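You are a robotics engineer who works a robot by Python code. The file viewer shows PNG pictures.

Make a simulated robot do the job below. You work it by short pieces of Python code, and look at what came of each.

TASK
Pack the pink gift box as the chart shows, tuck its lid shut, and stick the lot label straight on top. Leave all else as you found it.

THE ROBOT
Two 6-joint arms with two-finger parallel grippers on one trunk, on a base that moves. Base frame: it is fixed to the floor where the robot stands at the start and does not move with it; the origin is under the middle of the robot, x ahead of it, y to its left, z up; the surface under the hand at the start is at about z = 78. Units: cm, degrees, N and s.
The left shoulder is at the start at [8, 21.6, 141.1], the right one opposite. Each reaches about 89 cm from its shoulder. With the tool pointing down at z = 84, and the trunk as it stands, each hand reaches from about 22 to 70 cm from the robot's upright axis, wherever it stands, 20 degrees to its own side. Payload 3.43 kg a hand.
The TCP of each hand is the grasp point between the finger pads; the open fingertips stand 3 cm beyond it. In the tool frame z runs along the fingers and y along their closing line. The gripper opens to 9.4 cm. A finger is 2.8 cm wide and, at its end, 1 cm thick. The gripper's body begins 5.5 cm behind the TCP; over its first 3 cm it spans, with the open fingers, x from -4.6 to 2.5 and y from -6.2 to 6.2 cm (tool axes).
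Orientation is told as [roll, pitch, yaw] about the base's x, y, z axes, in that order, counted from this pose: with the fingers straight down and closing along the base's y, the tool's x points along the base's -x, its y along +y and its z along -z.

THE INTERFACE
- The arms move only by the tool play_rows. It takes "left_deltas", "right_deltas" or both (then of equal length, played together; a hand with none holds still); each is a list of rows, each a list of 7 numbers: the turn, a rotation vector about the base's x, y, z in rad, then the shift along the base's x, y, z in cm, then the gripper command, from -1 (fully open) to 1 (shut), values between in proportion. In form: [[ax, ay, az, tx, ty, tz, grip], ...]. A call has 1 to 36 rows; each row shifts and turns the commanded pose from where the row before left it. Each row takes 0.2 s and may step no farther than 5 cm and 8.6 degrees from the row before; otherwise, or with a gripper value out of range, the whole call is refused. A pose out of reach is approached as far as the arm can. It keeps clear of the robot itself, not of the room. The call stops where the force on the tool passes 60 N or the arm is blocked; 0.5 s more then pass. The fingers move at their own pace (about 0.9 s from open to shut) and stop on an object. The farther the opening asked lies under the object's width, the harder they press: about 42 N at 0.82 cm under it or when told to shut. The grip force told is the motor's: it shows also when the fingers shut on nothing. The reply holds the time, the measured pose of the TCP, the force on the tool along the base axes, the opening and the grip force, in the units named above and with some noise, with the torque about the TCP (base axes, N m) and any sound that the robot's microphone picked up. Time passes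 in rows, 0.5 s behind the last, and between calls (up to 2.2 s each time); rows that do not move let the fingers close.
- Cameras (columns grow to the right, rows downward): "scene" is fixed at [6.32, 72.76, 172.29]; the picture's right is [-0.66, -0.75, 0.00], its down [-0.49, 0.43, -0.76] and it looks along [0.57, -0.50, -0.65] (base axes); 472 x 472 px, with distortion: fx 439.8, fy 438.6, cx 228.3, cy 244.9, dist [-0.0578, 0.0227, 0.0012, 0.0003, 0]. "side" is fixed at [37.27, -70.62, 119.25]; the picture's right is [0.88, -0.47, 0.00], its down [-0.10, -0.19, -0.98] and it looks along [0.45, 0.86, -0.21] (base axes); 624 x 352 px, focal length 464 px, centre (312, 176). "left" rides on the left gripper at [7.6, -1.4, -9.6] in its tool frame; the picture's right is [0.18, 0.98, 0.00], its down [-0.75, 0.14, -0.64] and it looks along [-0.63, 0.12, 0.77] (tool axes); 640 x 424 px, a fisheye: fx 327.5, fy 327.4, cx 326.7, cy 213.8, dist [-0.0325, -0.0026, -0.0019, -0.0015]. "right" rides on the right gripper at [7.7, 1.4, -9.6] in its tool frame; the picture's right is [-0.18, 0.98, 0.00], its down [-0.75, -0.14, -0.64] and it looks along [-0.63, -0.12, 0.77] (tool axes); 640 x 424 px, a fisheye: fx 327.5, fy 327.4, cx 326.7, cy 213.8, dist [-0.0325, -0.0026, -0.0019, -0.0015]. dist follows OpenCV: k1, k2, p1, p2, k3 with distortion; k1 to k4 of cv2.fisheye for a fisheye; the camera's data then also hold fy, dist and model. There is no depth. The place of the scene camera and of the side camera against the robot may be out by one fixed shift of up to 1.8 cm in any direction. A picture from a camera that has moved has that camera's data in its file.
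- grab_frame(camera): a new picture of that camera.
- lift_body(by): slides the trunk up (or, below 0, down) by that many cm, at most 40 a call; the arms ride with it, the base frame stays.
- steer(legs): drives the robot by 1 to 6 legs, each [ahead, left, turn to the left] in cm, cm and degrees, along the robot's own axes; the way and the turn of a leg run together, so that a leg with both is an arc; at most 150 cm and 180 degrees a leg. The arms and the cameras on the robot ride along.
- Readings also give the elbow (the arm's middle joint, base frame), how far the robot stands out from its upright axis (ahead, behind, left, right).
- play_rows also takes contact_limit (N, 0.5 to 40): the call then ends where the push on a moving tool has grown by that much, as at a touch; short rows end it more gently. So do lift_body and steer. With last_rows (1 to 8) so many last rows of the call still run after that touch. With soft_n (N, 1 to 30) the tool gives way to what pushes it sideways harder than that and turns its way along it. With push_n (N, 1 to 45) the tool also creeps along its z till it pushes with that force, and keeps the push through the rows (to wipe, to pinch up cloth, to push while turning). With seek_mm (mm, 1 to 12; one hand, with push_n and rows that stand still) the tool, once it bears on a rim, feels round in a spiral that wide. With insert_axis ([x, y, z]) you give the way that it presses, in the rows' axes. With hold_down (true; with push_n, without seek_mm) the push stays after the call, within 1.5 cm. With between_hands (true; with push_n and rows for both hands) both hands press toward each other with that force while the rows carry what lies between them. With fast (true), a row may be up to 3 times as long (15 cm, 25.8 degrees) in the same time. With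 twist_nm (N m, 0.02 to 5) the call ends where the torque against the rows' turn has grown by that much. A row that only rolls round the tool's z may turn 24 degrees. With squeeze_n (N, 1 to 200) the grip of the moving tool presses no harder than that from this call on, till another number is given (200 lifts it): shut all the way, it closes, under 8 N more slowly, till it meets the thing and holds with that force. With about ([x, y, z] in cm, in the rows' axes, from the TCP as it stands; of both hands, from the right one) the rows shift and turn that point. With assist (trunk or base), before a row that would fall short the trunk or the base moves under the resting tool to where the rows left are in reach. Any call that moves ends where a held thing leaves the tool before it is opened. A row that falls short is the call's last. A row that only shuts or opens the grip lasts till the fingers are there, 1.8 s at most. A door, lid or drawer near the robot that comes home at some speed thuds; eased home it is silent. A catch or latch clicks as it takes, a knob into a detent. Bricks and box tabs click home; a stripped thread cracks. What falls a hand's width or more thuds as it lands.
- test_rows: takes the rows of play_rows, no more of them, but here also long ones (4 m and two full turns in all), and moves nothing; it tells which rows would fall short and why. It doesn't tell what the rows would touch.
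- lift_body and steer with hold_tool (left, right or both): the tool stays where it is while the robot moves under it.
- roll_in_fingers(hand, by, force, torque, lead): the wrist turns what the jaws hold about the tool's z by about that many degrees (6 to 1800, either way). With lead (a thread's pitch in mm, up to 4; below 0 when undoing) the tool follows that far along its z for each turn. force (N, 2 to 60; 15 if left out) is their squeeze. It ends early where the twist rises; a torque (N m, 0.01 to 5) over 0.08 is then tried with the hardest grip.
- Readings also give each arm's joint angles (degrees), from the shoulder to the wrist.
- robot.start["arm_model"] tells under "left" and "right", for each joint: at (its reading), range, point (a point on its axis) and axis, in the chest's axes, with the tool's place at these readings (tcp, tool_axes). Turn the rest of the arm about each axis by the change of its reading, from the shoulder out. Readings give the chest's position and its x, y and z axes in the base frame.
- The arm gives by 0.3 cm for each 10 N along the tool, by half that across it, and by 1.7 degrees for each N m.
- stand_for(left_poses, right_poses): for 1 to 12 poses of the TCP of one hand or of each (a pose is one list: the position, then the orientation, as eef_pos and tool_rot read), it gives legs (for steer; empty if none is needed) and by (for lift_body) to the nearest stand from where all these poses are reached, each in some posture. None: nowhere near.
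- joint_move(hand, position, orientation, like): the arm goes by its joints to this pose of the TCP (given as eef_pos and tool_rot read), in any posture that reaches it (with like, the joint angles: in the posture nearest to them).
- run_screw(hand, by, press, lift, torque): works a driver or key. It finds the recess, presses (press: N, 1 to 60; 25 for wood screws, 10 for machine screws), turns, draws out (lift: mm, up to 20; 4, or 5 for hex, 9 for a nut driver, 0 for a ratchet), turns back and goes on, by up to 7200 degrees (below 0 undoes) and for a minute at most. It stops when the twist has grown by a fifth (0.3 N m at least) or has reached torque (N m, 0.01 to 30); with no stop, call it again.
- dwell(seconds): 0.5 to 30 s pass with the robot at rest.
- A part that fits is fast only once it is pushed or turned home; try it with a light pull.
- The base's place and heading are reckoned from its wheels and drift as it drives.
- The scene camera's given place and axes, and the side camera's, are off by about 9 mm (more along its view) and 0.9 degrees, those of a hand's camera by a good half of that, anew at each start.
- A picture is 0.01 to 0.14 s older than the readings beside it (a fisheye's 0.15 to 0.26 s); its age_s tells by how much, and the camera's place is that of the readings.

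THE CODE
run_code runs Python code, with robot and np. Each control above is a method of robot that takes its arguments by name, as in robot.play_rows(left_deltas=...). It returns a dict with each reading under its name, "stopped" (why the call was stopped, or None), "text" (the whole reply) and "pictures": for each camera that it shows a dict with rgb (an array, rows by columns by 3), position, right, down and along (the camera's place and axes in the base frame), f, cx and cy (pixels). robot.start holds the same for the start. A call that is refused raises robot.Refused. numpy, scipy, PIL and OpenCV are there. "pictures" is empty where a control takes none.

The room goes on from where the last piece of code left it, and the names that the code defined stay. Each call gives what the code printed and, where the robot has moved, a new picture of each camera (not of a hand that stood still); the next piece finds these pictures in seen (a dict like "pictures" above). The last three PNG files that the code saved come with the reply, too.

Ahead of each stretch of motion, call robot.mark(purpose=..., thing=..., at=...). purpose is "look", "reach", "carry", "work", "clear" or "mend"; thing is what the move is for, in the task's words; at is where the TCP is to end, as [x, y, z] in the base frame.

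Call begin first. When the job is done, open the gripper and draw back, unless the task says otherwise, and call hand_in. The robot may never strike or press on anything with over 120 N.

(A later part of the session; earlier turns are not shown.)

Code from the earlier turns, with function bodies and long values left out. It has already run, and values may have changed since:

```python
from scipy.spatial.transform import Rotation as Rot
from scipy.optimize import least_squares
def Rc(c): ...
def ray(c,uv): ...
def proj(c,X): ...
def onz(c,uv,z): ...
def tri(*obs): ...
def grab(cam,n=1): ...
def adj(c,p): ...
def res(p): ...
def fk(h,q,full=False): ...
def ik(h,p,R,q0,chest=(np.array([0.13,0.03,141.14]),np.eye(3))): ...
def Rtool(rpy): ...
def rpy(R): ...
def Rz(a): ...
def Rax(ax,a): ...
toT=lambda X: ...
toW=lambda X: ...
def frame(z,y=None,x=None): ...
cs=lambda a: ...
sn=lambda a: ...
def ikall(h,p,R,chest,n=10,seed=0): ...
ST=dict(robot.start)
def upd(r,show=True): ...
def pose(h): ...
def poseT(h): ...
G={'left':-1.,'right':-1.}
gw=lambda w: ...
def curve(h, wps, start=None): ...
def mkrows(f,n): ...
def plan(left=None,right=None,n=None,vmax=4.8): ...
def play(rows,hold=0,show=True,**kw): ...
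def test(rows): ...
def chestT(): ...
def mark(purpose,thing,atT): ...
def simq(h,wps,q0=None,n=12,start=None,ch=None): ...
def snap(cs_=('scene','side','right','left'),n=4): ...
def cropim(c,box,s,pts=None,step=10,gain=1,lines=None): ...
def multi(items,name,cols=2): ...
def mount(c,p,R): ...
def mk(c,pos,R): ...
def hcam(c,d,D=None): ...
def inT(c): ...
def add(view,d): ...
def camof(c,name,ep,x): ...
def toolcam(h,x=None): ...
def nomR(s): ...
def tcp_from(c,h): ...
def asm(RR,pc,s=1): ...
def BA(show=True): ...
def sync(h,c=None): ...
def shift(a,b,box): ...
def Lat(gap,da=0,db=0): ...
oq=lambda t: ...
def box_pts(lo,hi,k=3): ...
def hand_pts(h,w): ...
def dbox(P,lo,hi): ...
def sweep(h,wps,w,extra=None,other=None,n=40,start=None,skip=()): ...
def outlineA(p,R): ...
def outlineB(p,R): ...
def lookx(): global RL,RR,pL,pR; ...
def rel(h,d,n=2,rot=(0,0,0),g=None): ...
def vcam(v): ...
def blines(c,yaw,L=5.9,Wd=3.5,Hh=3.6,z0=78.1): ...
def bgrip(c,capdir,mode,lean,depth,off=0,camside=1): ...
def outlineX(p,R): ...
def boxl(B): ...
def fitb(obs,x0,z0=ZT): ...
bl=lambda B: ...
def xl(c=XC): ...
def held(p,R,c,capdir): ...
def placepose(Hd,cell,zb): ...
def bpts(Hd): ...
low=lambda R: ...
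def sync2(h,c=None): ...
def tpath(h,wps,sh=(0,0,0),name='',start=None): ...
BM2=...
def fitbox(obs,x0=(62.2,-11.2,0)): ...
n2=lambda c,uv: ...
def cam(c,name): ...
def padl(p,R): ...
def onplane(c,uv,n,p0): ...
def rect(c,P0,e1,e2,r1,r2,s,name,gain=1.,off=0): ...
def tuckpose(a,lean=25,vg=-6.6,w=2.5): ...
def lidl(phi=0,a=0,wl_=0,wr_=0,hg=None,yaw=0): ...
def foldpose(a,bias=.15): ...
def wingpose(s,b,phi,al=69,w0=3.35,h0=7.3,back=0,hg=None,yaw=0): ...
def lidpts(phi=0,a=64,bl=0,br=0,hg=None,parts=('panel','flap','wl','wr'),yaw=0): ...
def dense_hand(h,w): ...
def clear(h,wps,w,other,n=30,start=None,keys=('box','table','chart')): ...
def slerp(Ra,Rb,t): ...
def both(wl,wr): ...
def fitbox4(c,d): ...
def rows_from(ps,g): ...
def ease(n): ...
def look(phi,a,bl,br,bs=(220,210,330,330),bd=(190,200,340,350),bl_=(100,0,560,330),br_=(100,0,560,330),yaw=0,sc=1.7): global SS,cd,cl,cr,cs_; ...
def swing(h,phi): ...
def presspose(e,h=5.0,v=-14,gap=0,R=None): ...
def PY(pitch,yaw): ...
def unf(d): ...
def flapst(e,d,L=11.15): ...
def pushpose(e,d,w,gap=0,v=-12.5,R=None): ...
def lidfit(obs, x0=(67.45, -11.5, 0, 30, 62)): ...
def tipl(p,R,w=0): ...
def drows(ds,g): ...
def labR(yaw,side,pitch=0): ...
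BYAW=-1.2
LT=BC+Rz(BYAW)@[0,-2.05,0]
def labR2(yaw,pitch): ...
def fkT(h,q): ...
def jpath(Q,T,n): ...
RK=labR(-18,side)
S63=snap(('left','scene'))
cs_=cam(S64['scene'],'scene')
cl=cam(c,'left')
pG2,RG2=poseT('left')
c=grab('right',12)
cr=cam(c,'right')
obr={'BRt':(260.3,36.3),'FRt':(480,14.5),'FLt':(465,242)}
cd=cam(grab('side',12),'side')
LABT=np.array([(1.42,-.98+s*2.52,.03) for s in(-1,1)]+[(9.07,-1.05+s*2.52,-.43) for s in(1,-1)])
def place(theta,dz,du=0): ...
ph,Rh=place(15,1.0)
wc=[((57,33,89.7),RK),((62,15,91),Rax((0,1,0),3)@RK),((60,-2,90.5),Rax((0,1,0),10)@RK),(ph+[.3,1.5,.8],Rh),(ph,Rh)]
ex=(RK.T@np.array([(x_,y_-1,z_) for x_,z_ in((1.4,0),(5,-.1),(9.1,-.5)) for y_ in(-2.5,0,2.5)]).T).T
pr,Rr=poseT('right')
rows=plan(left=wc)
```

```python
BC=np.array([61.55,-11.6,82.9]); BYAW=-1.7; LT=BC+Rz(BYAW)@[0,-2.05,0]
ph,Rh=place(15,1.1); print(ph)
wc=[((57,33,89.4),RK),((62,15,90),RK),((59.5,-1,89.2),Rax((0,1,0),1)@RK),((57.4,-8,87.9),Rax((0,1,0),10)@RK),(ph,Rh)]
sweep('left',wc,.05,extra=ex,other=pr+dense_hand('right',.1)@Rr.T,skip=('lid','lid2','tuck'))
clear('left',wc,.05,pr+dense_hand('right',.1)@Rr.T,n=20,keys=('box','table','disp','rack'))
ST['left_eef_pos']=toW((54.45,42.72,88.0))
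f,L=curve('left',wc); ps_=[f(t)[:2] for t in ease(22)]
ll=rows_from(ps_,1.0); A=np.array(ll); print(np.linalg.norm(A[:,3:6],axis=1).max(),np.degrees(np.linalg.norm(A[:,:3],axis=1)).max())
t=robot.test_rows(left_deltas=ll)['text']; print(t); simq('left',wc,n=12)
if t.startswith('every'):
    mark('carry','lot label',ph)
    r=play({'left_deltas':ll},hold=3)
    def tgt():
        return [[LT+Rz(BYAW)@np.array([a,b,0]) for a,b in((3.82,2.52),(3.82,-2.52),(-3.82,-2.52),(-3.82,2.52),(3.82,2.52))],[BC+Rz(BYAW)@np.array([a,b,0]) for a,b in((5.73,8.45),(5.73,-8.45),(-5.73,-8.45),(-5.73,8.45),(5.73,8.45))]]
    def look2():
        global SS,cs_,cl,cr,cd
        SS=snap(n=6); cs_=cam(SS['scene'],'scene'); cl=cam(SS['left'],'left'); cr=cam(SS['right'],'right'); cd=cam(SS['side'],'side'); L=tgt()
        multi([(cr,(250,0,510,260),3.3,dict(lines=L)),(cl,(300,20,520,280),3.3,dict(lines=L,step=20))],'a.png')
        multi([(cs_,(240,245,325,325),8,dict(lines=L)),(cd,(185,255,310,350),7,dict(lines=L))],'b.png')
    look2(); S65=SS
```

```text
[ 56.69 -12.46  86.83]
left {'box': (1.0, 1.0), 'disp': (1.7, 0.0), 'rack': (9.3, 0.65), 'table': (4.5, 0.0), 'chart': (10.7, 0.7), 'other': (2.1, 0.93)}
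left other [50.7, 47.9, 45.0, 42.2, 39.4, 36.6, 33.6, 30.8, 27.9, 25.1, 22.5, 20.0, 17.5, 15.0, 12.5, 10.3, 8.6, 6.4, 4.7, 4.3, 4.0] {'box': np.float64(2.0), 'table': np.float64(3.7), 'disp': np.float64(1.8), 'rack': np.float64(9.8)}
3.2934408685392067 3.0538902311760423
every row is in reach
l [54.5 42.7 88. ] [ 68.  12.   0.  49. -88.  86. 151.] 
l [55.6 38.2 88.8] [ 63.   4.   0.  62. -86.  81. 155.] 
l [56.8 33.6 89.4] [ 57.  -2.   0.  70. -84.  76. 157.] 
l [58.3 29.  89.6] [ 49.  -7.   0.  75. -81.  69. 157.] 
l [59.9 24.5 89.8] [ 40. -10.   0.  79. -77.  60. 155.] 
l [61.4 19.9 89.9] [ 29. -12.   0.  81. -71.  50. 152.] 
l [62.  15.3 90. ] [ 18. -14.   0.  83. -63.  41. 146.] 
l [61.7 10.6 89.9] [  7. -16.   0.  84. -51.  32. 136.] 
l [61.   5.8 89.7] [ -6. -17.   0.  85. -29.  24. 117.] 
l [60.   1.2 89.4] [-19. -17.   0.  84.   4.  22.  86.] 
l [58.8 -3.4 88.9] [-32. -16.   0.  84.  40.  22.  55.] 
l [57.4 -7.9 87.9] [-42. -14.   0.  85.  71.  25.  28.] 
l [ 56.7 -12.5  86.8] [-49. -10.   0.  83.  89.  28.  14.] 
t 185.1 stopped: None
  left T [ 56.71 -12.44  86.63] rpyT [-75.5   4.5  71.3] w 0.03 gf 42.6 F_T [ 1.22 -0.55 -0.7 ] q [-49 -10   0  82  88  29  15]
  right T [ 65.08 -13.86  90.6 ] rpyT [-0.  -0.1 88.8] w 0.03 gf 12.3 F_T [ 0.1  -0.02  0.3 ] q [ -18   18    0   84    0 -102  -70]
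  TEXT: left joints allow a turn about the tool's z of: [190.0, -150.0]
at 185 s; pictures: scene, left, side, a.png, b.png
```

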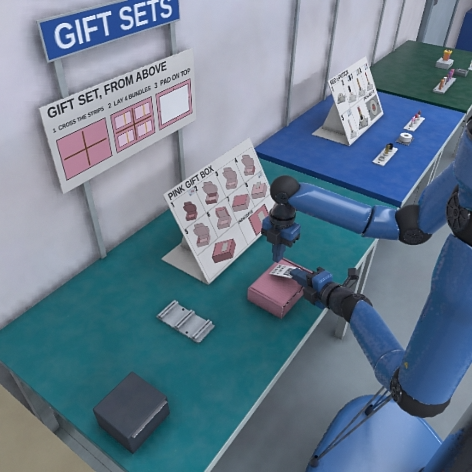

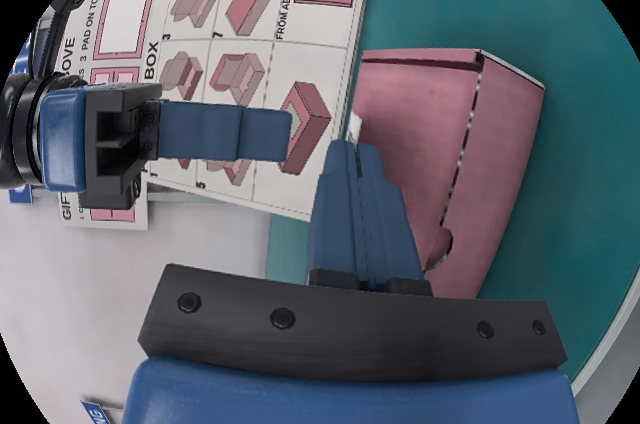

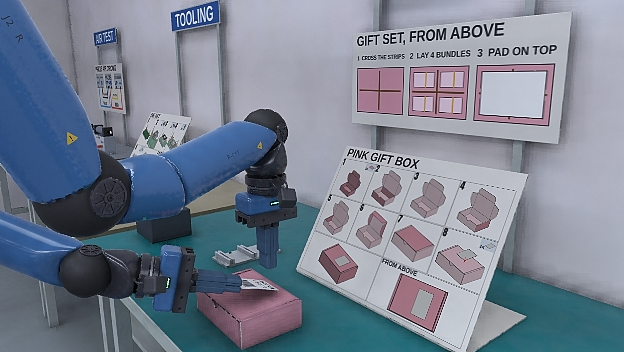

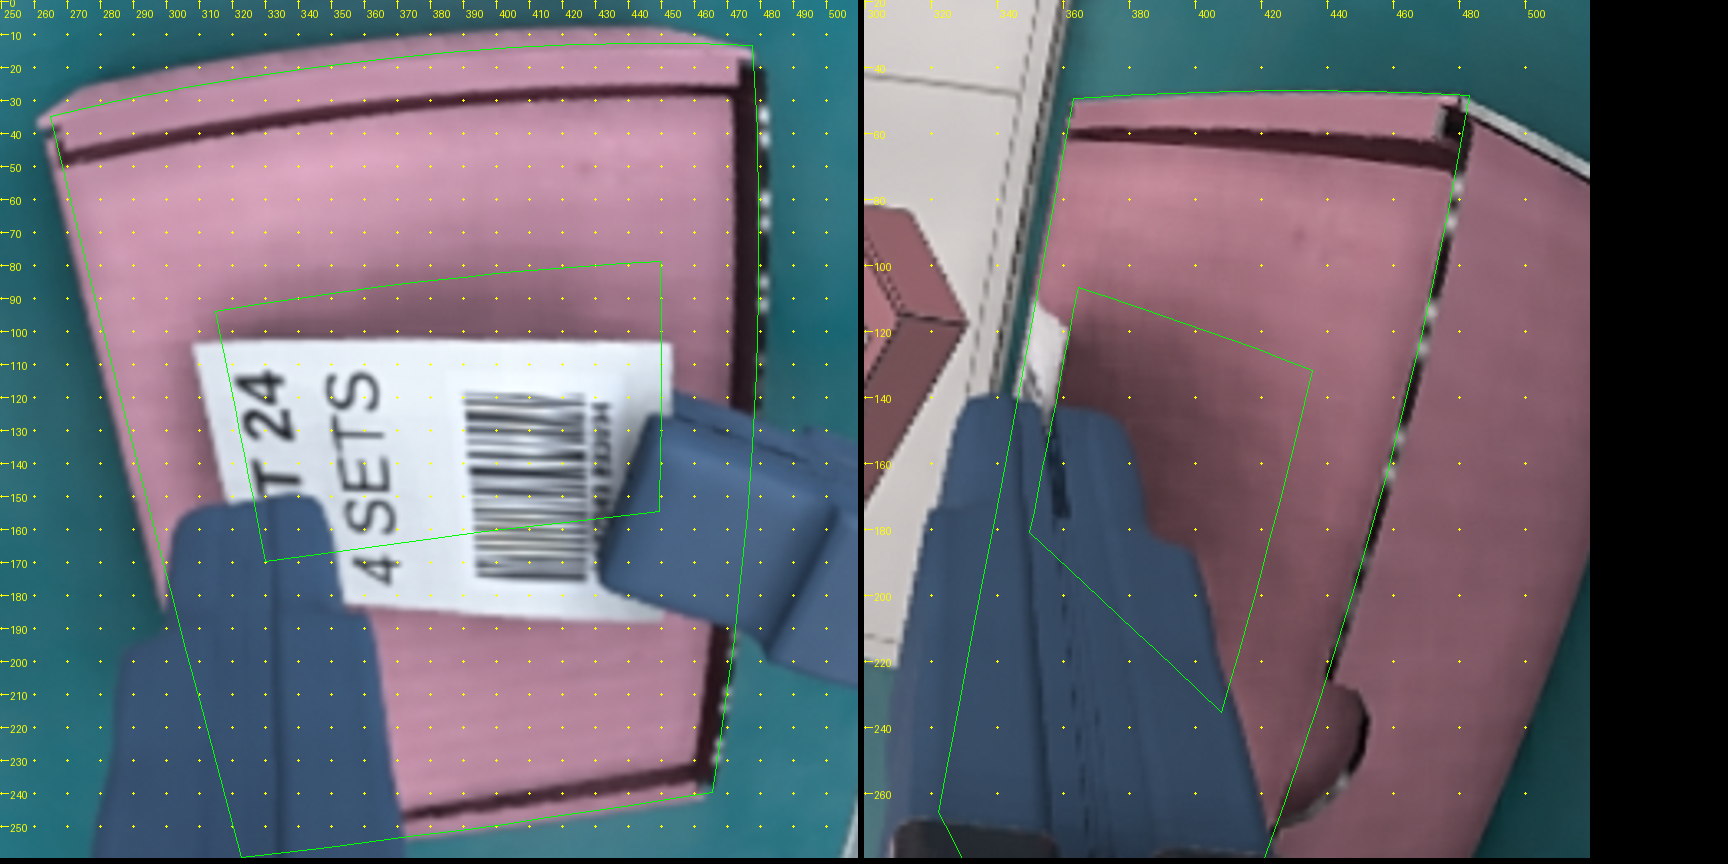

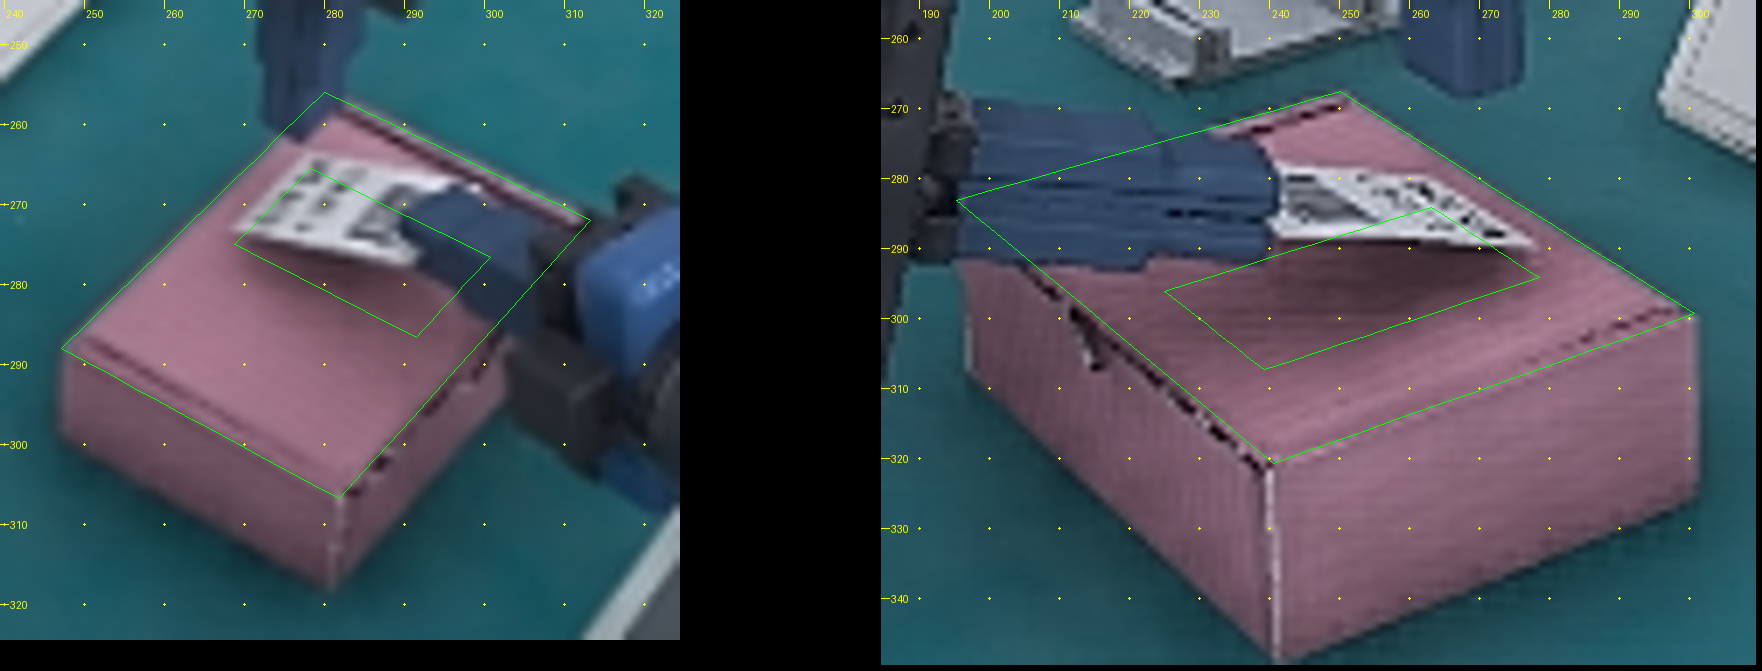

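```python
BM3={k:np.array(b)-[0,0,82.9] for k,b in BM2.items()}
def toB(X): return (np.array(X)-BC)@Rz(BYAW)
def frB(x): return BC+np.array(x)@Rz(BYAW).T
def tie(c,pts,edges=(),sp=.25,sr=.4,w=1.):
    def mk(x):
        o=dict(c); Q=Rot.from_rotvec(np.radians(x[3:])).as_matrix(); o['position']=c['position']+x[:3]
        for k in('right','down','along'): o[k]=Q@np.array(c[k])
        return o
    def res(x):
        o=mk(x); r=[w*(proj(o,frB(BM3[k]))-uv) for k,uv in pts.items()]
        for a,b,uvs in edges:
            Q=proj(o,frB(np.linspace(BM3[a],BM3[b],80)))
            for q in uvs:
                i=min(np.argmin(np.linalg.norm(Q-q,axis=1)),78); t=Q[i+1]-Q[i]; t/=np.linalg.norm(t); r.append([w*((q[0]-Q[i][0])*t[1]-(q[1]-Q[i][1])*t[0])])
        return np.r_[np.concatenate(r),x[:3]/sp,x[3:]/sr]
    s=least_squares(res,np.zeros(6)); print(s.x.round(2),np.abs(s.fun[:-6]).mean().round(2)); return mk(s.x)
tr=tie(cr,{'BRt':(260.5,36.3),'FRt':(481,15),'FLt':(466,241)},[('BRt','BLt',[(279,112),(298.5,184)]),('BLt','FLt',[(373,254.3),(420,248)]),('FRt','FLt',[(483.3,60),(472.5,205)])])
td=tie(cd,{'FRt':(239.8,321.5),'FRb':(241.3,349.2),'BRb':(301.3,325),'BRt':(301.3,299.5),'BLt':(251.3,267.6),'FLb':(196.7,308)},w=2)
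ts=tie(cs_,{'BLt':(246.7,288),'FLt':(281.7,306.5),'FLb':(280.7,318),'BLb':(247,299),'FRt':(314,272.5)},w=2)
tl=tie(cl,{'BRt':(362.5,50),'FRt':(482.5,49),'FRb':(546,87)},[('FRt','FLt',[(470.5,114),(459.5,162),(442,222)])])
def triB(*o):
    X,e=tri(*o); return toB(X).round(2),e
print('FR',triB((tr,(308,103.5)),(td,(278.3,289.5)),(ts,(278,263.5)),(tl,(351,108))))
print('FR2',triB((tr,(308,103.5)),(tl,(351,108))))
print('NR',triB((tr,(453.3,103.8)),(td,(240,288.3)),(ts,(299.7,267.7)),(tl,(361.5,118))))
print('NR2',triB((tr,(453.3,103.8)),(tl,(361.5,118))))
print('FL',triB((td,(262,279.7)),(ts,(268.3,273))))
print('model',toB(poseT('left')[0]+LABT@(Rz(BYAW)@Rax((0,1,0),15)@Rz(.3)).T).round(2))
```

```text
[-0.11 -0.18 -0.57  0.81 -0.08  0.  ] 1.07
[ 0.26  0.03 -0.04  0.08  0.11  0.12] 0.66
[-0.03 -0.01 -0.03 -0.08  0.17  0.21] 0.55
[ 0.02 -0.03  0.07 -0.01  0.22 -0.15] 0.72
FR (array([ 3.97, -4.41,  0.82]), [0.11, 0.11, 0.01, 0.0])
FR2 (array([ 4.06, -4.44,  0.77]), [0.03, 0.03])
NR (array([-3.11, -4.44,  3.18]), [0.29, 0.35, 0.03, 0.15])
NR2 (array([-2.81, -4.51,  3.15]), [0.02, 0.02])
FL (array([3.82, 0.79, 0.88]), [0.1, 0.1])
model [[-3.42 -4.48  3.39]
 [-3.44  0.56  3.39]
 [ 3.83  0.53  0.97]
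 [ 3.85 -4.51  0.96]]
at 185 s; pictures: none, as the robot has not moved
```

```python
Bq=lambda d:Rz(BYAW)@np.array(d,float)
ll=drows([Bq(d) for d in[(-.04,-.1,-.2),(-.04,-.08,-.3),(0,0,-.3),(-.06,0,-.3),(-.06,0,-.25),(-.04,0,-.15)]],1.0)
mark('carry','lot label',poseT('left')[0]+[-.24,-.18,-1.5])
r=play({'left_deltas':ll},hold=2,contact_limit=4)
look2(); S66=SS
```

```text
t 186.9 stopped: None
  left T [ 56.54 -12.64  85.32] rpyT [-75.5   4.5  71.3] w 0.03 gf 42.1 F_T [ 0.1  -0.02  0.6 ] q [-50  -9   0  79  84  29  20]
  right T [ 65.08 -13.87  90.6 ] rpyT [-0.  -0.1 88.8] w 0.03 gf 11.5 F_T [ 0.35  0.23 -0.6 ] q [ -18   18    0   84    0 -102  -70]
  TEXT: left joints allow a turn about the tool's z of: [190.0, -150.0]
at 187 s; pictures: scene, left, side, a.png, b.png
```

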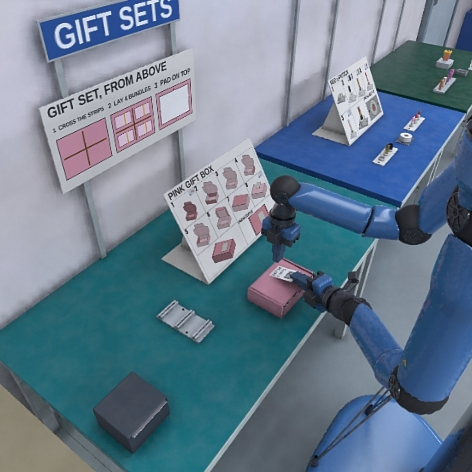

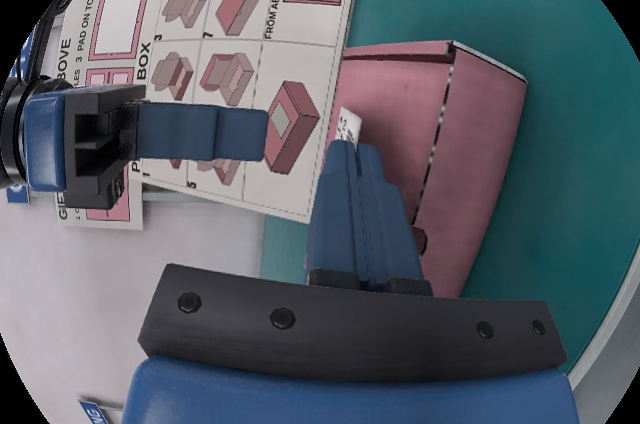

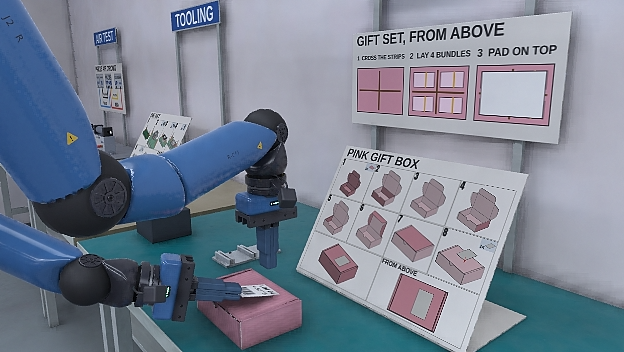

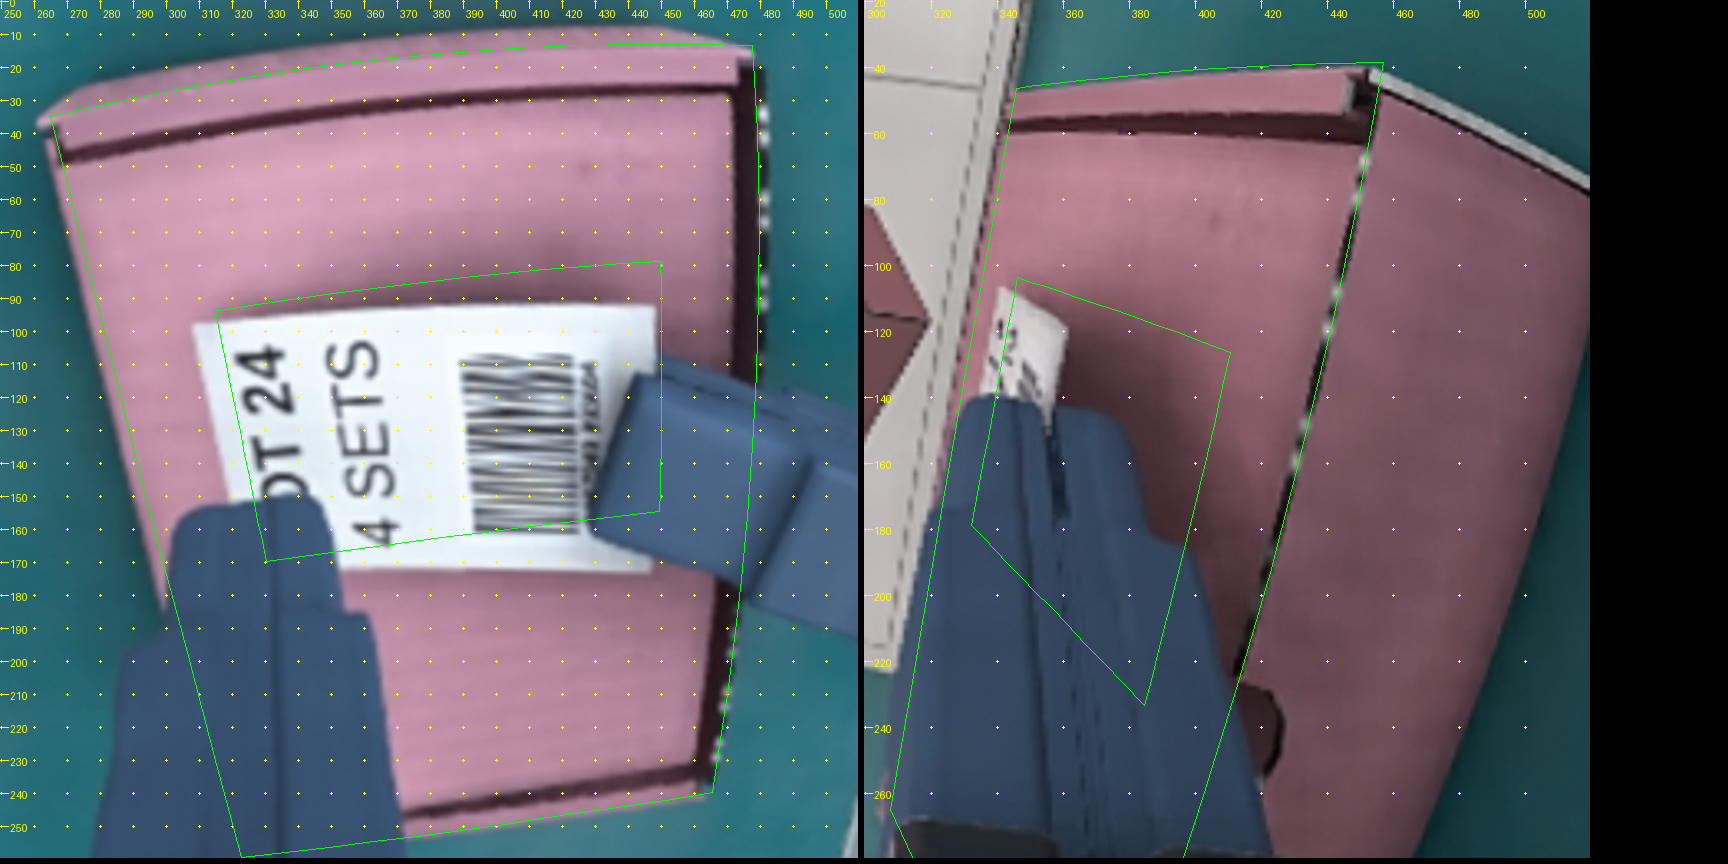

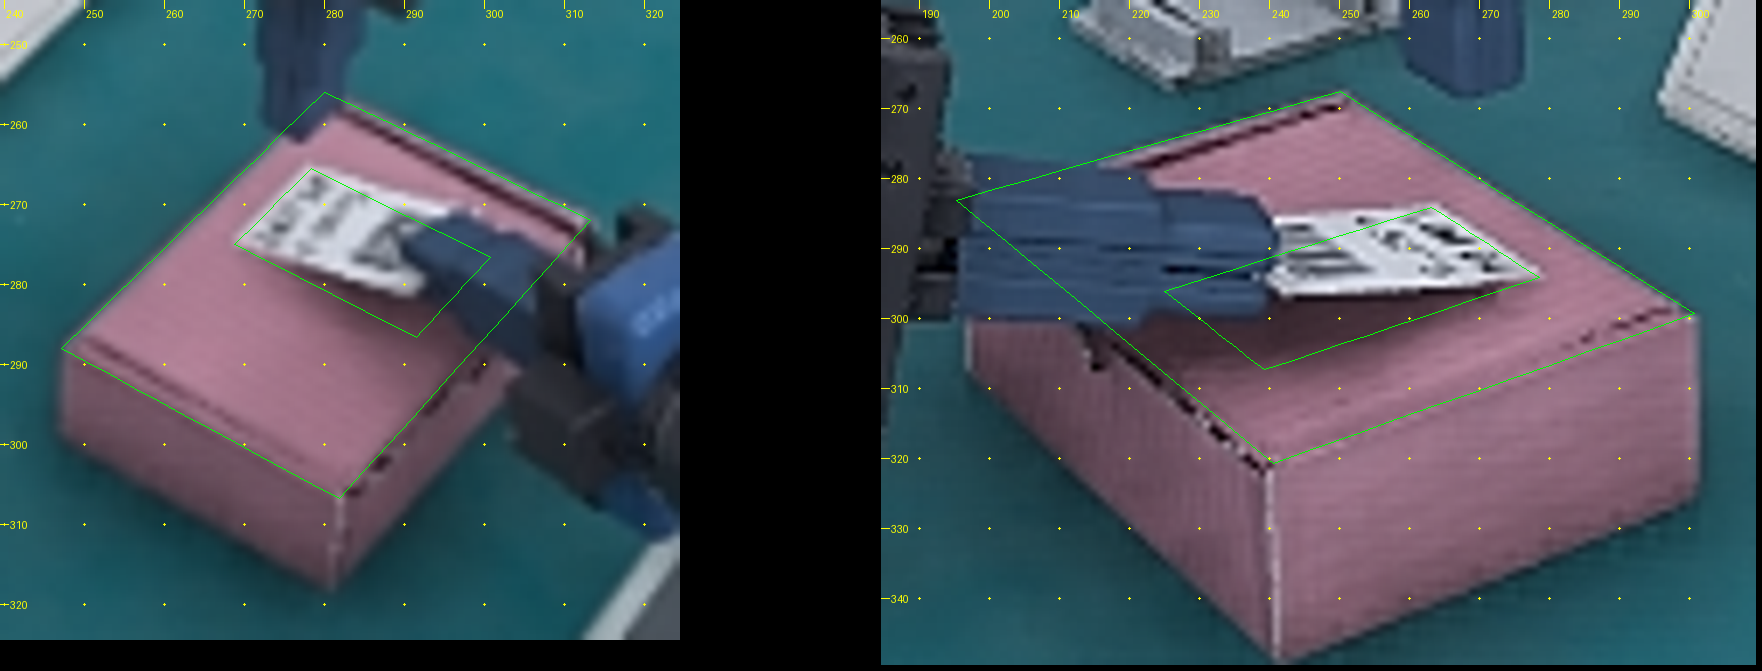

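```python
rr=drows([(-.3,.07,-.5),(-.3,.07,-.5),(-.25,.06,-.5),(-.15,0,-.5),(0,0,-.5),(0,0,-.5),(0,0,-.5),(0,0,-.4),(0,0,-.3),(0,0,-.25),(0,0,-.2),(0,0,-.2),(0,0,-.2),(0,0,-.2)],G['right'])
ll=drows([Bq((-.04,-.03,-.09))]*3+[(0,0,0)]*11,1.0)
mark('work','lot label',(64.1,-13.7,85.9))
r=play({'left_deltas':ll,'right_deltas':rr},contact_limit=10)
look2(); S67=SS
```

```text
t 190.3 stopped: stopped in row 14 (right hand): the force on the tool changed by as much as was asked; the commanded pose now lies on the row's line, as far along as the tool got
  left T [ 56.35 -12.75  84.9 ] rpyT [-75.5   4.5  71.3] w 0.03 gf 41.8 F_T [-0.04 -0.71 -0.7 ] q [-50  -9   0  78  82  30  22]
  right T [ 63.99 -13.68  85.94] rpyT [-0.  -0.1 88.8] w 0.03 gf 11.8 F_T [-0.18  0.65  2.2 ] q [-19  17   0  78   0 -95 -70]
  TEXT: left joints allow a turn about the tool's z of: [190.0, -150.0] | right joints allow a turn about the tool's z of: [240.0, -100.0] | stopped in row 14 (right hand): the force on the tool changed by as much as was asked; the commanded pose now lies on the row's line, as far along as the tool got
at 190 s; pictures: scene, right, left, side, a.png, b.png
```

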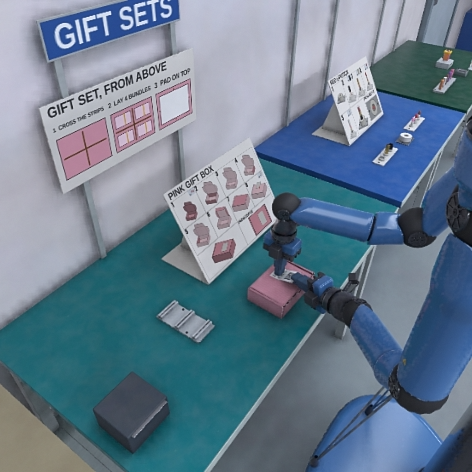

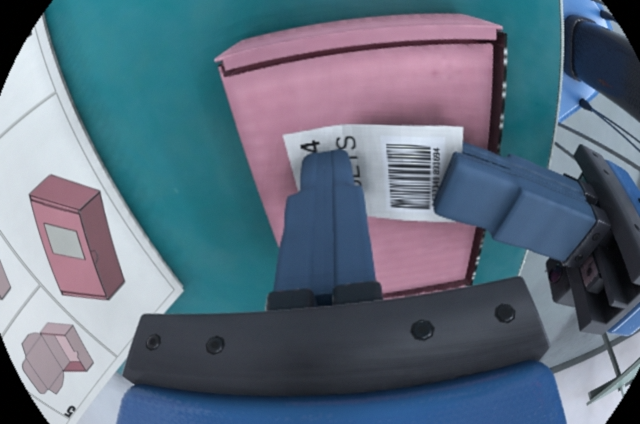

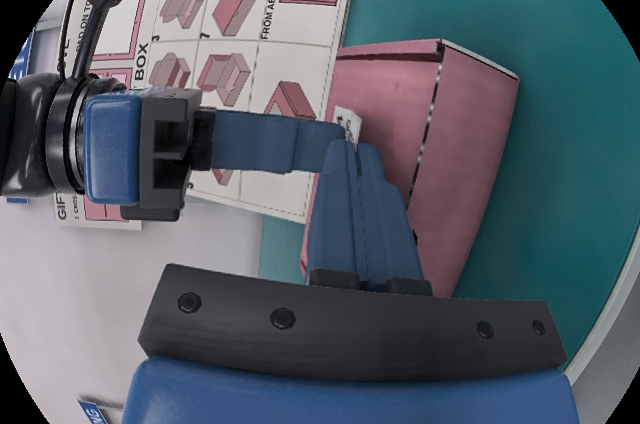

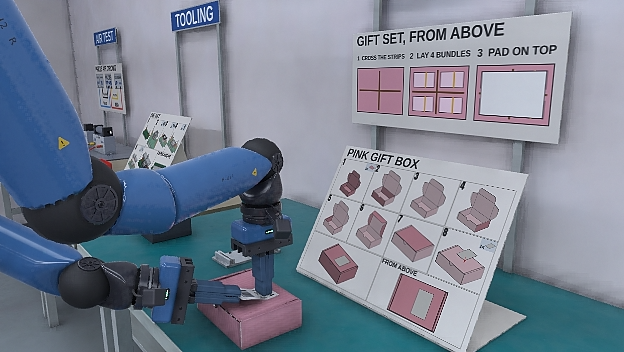

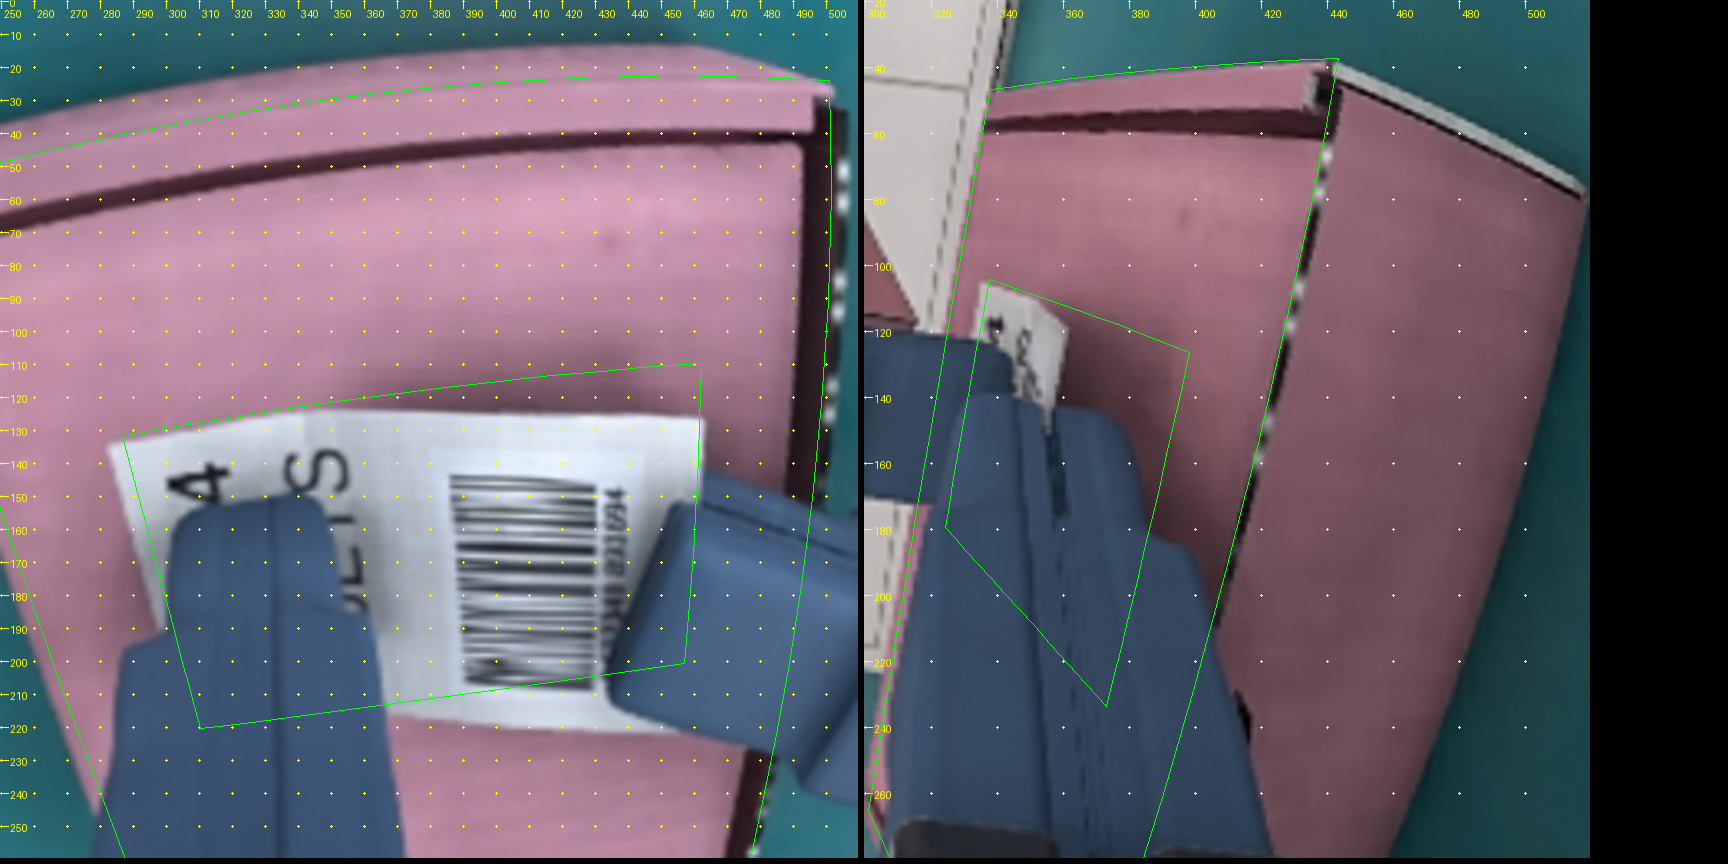

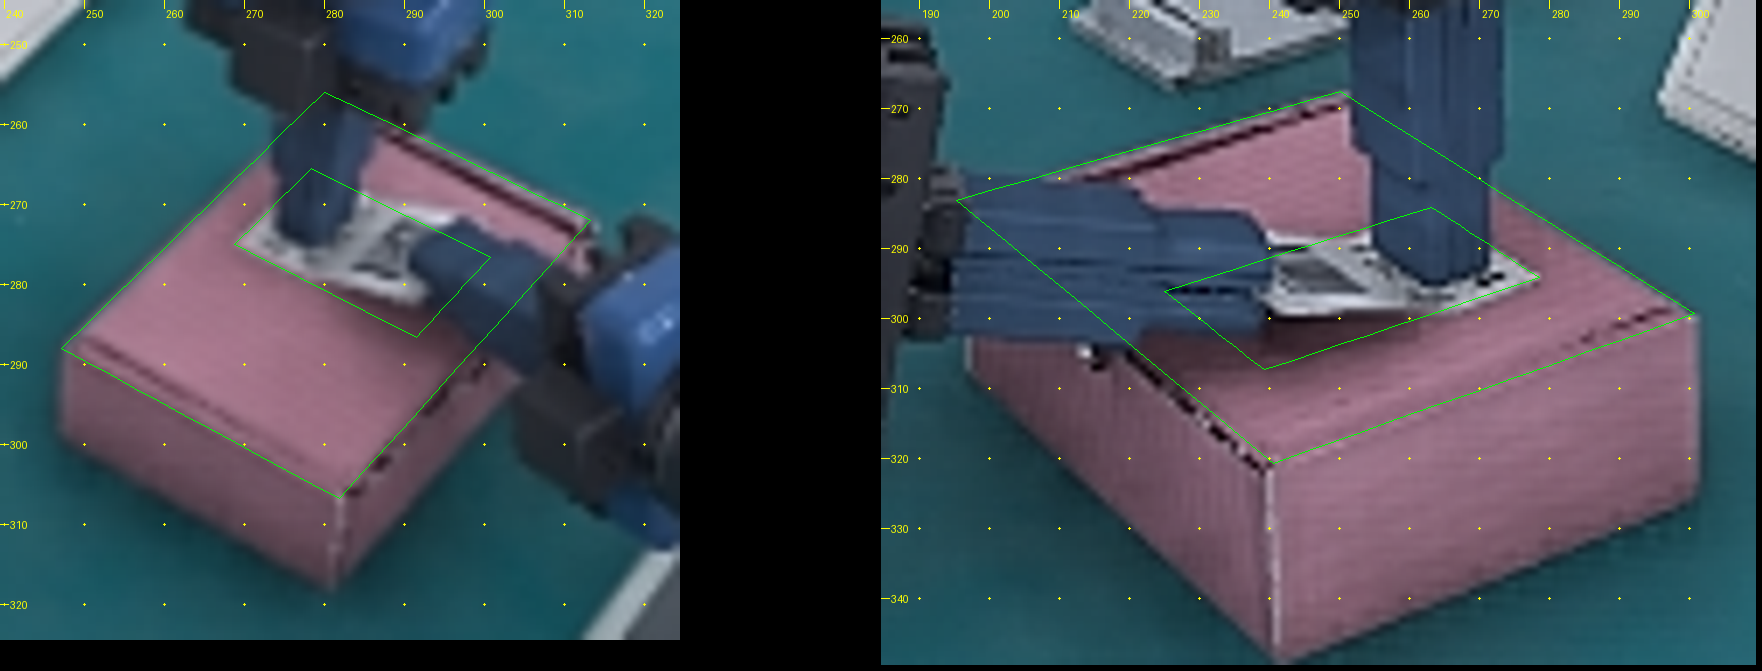

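```python
g=gw(.6)
ll=drows([(0,0,0),(0,0,0)],1.0)+drows([(0,0,.1),(0,0,.1),(0,0,.08),(0,0,0)],g)+drows([Bq(d) for d in[(-.5,.1,.1),(-.8,.2,.2),(-1.0,.3,.27),(-.9,.3,.25)]],g)
rr=drows([(0,0,-.1),(0,0,-.1)]+[(0,0,0)]*8,G['right'])
rows={'left_deltas':ll,'right_deltas':rr}; test(rows)
mark('clear','lot label',poseT('left')[0]+[-3.2,1,1.1])
r=play(rows,hold=2)
look2(); S68=SS
```

```text
10 rows: every row is in reach
t 193.0 stopped: None
  left T [ 53.13 -11.78  86.16] rpyT [-75.9   4.4  71.4] w 0.59 gf 0.0 F_T [ 0.   0.  -0.5] q [-55 -13   0  84  87  34  18]
  right T [ 63.99 -13.68  85.93] rpyT [-0.2 -0.3 88.8] w 0.03 gf 11.4 F_T [-1.02  0.51  5.1 ] q [-19  17   0  78   0 -95 -70]
  TEXT: left joints allow a turn about the tool's z of: [190.0, -150.0] | right joints allow a turn about the tool's z of: [240.0, -100.0]
at 193 s; pictures: scene, left, side, a.png, b.png
```

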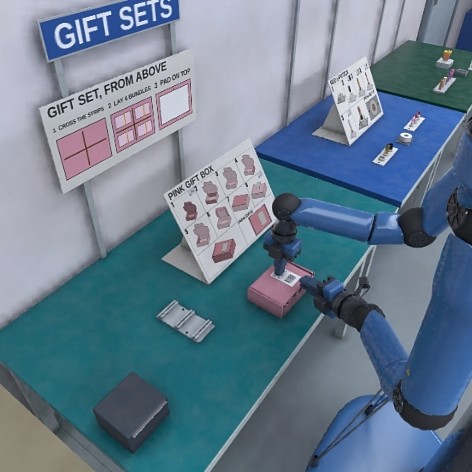

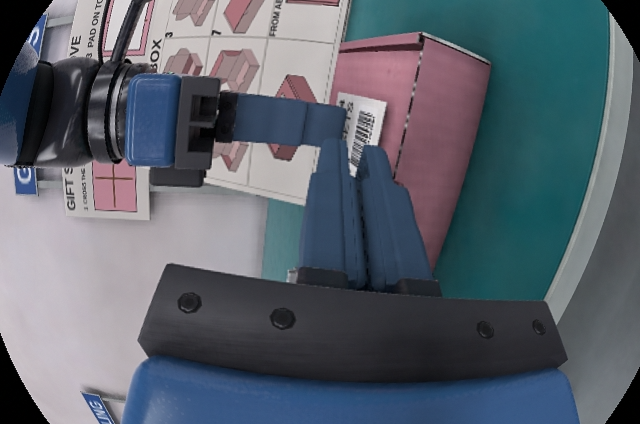

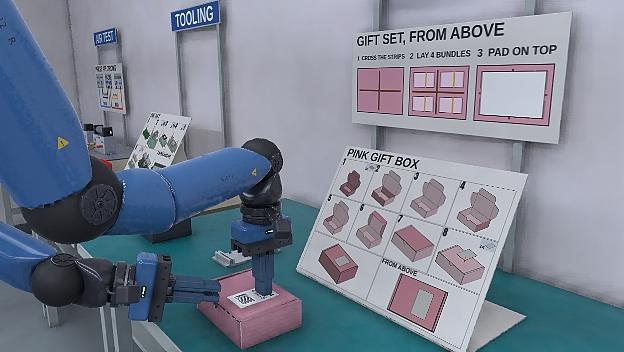

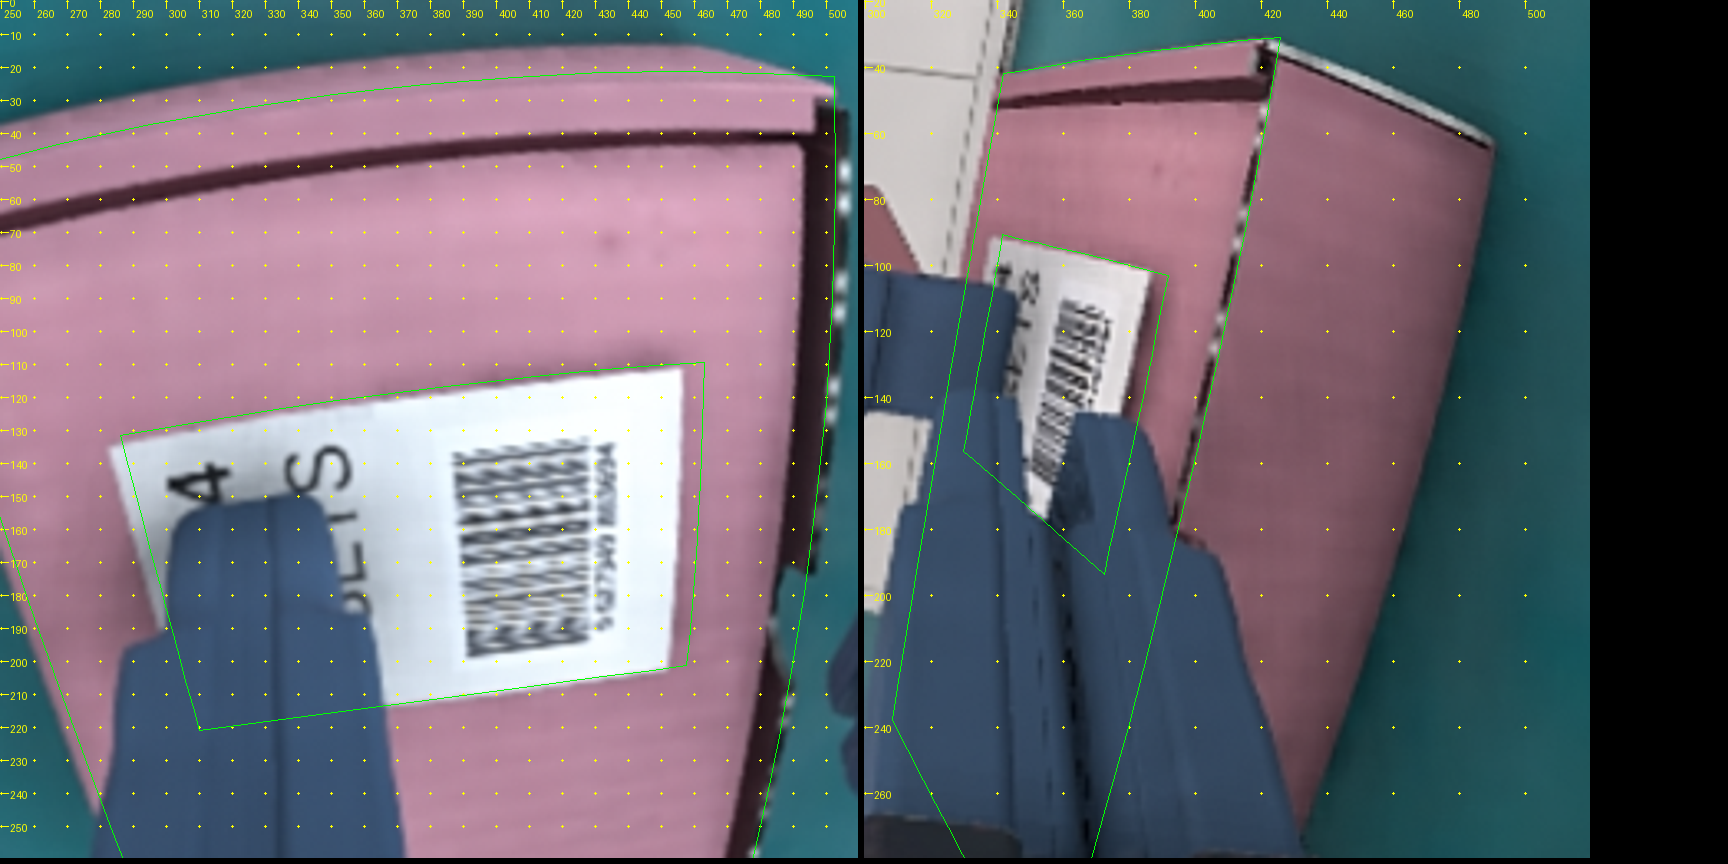

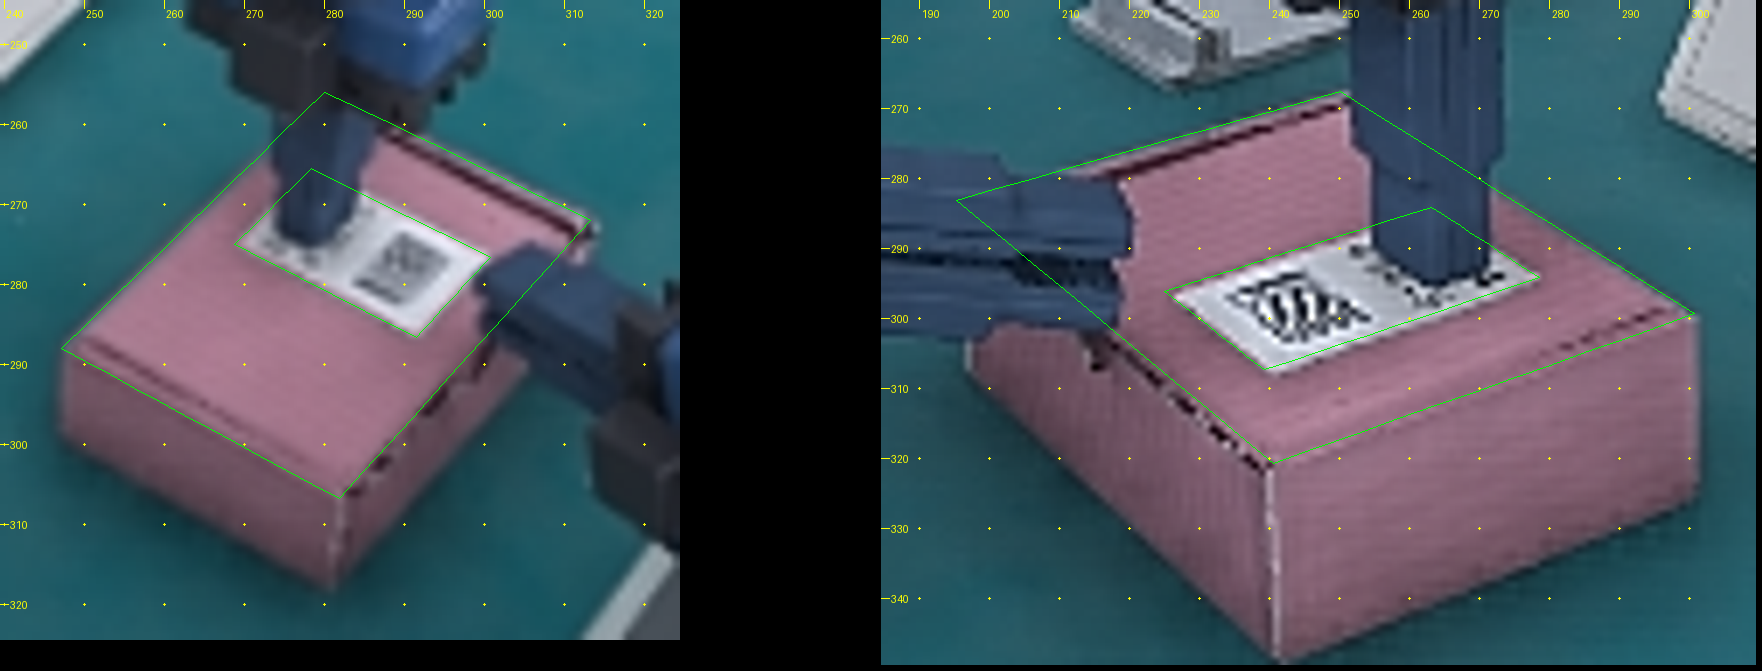

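```python
pl,Rl=poseT('left')
endL=np.array([52.5,-3,97]); RE=Rz(-8)@Rax((0,1,0),-8)@Rl
wl=[(pl+[-.6,2,3.5],slerp(Rl,RE,.3),gw(3)),(endL,RE,-1)]
simq('left',wl,n=6); sweep('left',wl,5,skip=('lid','lid2','tuck'))
def dab(du,extra): return [(0,0,.45),(du*.4,0,.35),(du*.45,0,0),(du*.15,0,-.35),(0,0,-.3),(0,0,-.15-extra),(0,0,0),(0,0,0)]
D=dab(-1.7,.27)+dab(-1.8,.05)+dab(-1.8,.05)
rr=drows([Bq(d) for d in D],G['right'])
ll=plan(left=wl,n=8)['left_deltas']
print(robot.test_rows(left_deltas=ll+[[0,0,0,0,0,0,-1]]*16,right_deltas=rr)['text'])
```

```text
l [ 53.1 -11.8  86.2] [-55. -13.   0.  85.  87.  34.  18.] 
l [ 52.7 -10.7  88.2] [-53. -17.   0.  90.  88.  32.  15.] 
l [52.5 -9.4 90.2] [-51. -20.   0.  95.  87.  28.  13.] 
l [52.5 -8.  92. ] [-47. -22.   0. 100.  87.  24.  12.] 
l [52.5 -6.5 93.7] [-43. -25.   0. 104.  85.  18.  11.] 
l [52.5 -4.8 95.4] [-37. -28.   0. 108.  81.  12.  13.] 
l [52.5 -3.  97. ] [-31. -30.   0. 111.  59.   4.  33.] 
left {'box': (0.1, 0.0), 'disp': (34.3, 1.0), 'rack': (22.9, 1.0), 'table': (3.7, 0.0), 'chart': (23.0, 0.0)}
every row is in reach
at 193 s; pictures: scene, side
```

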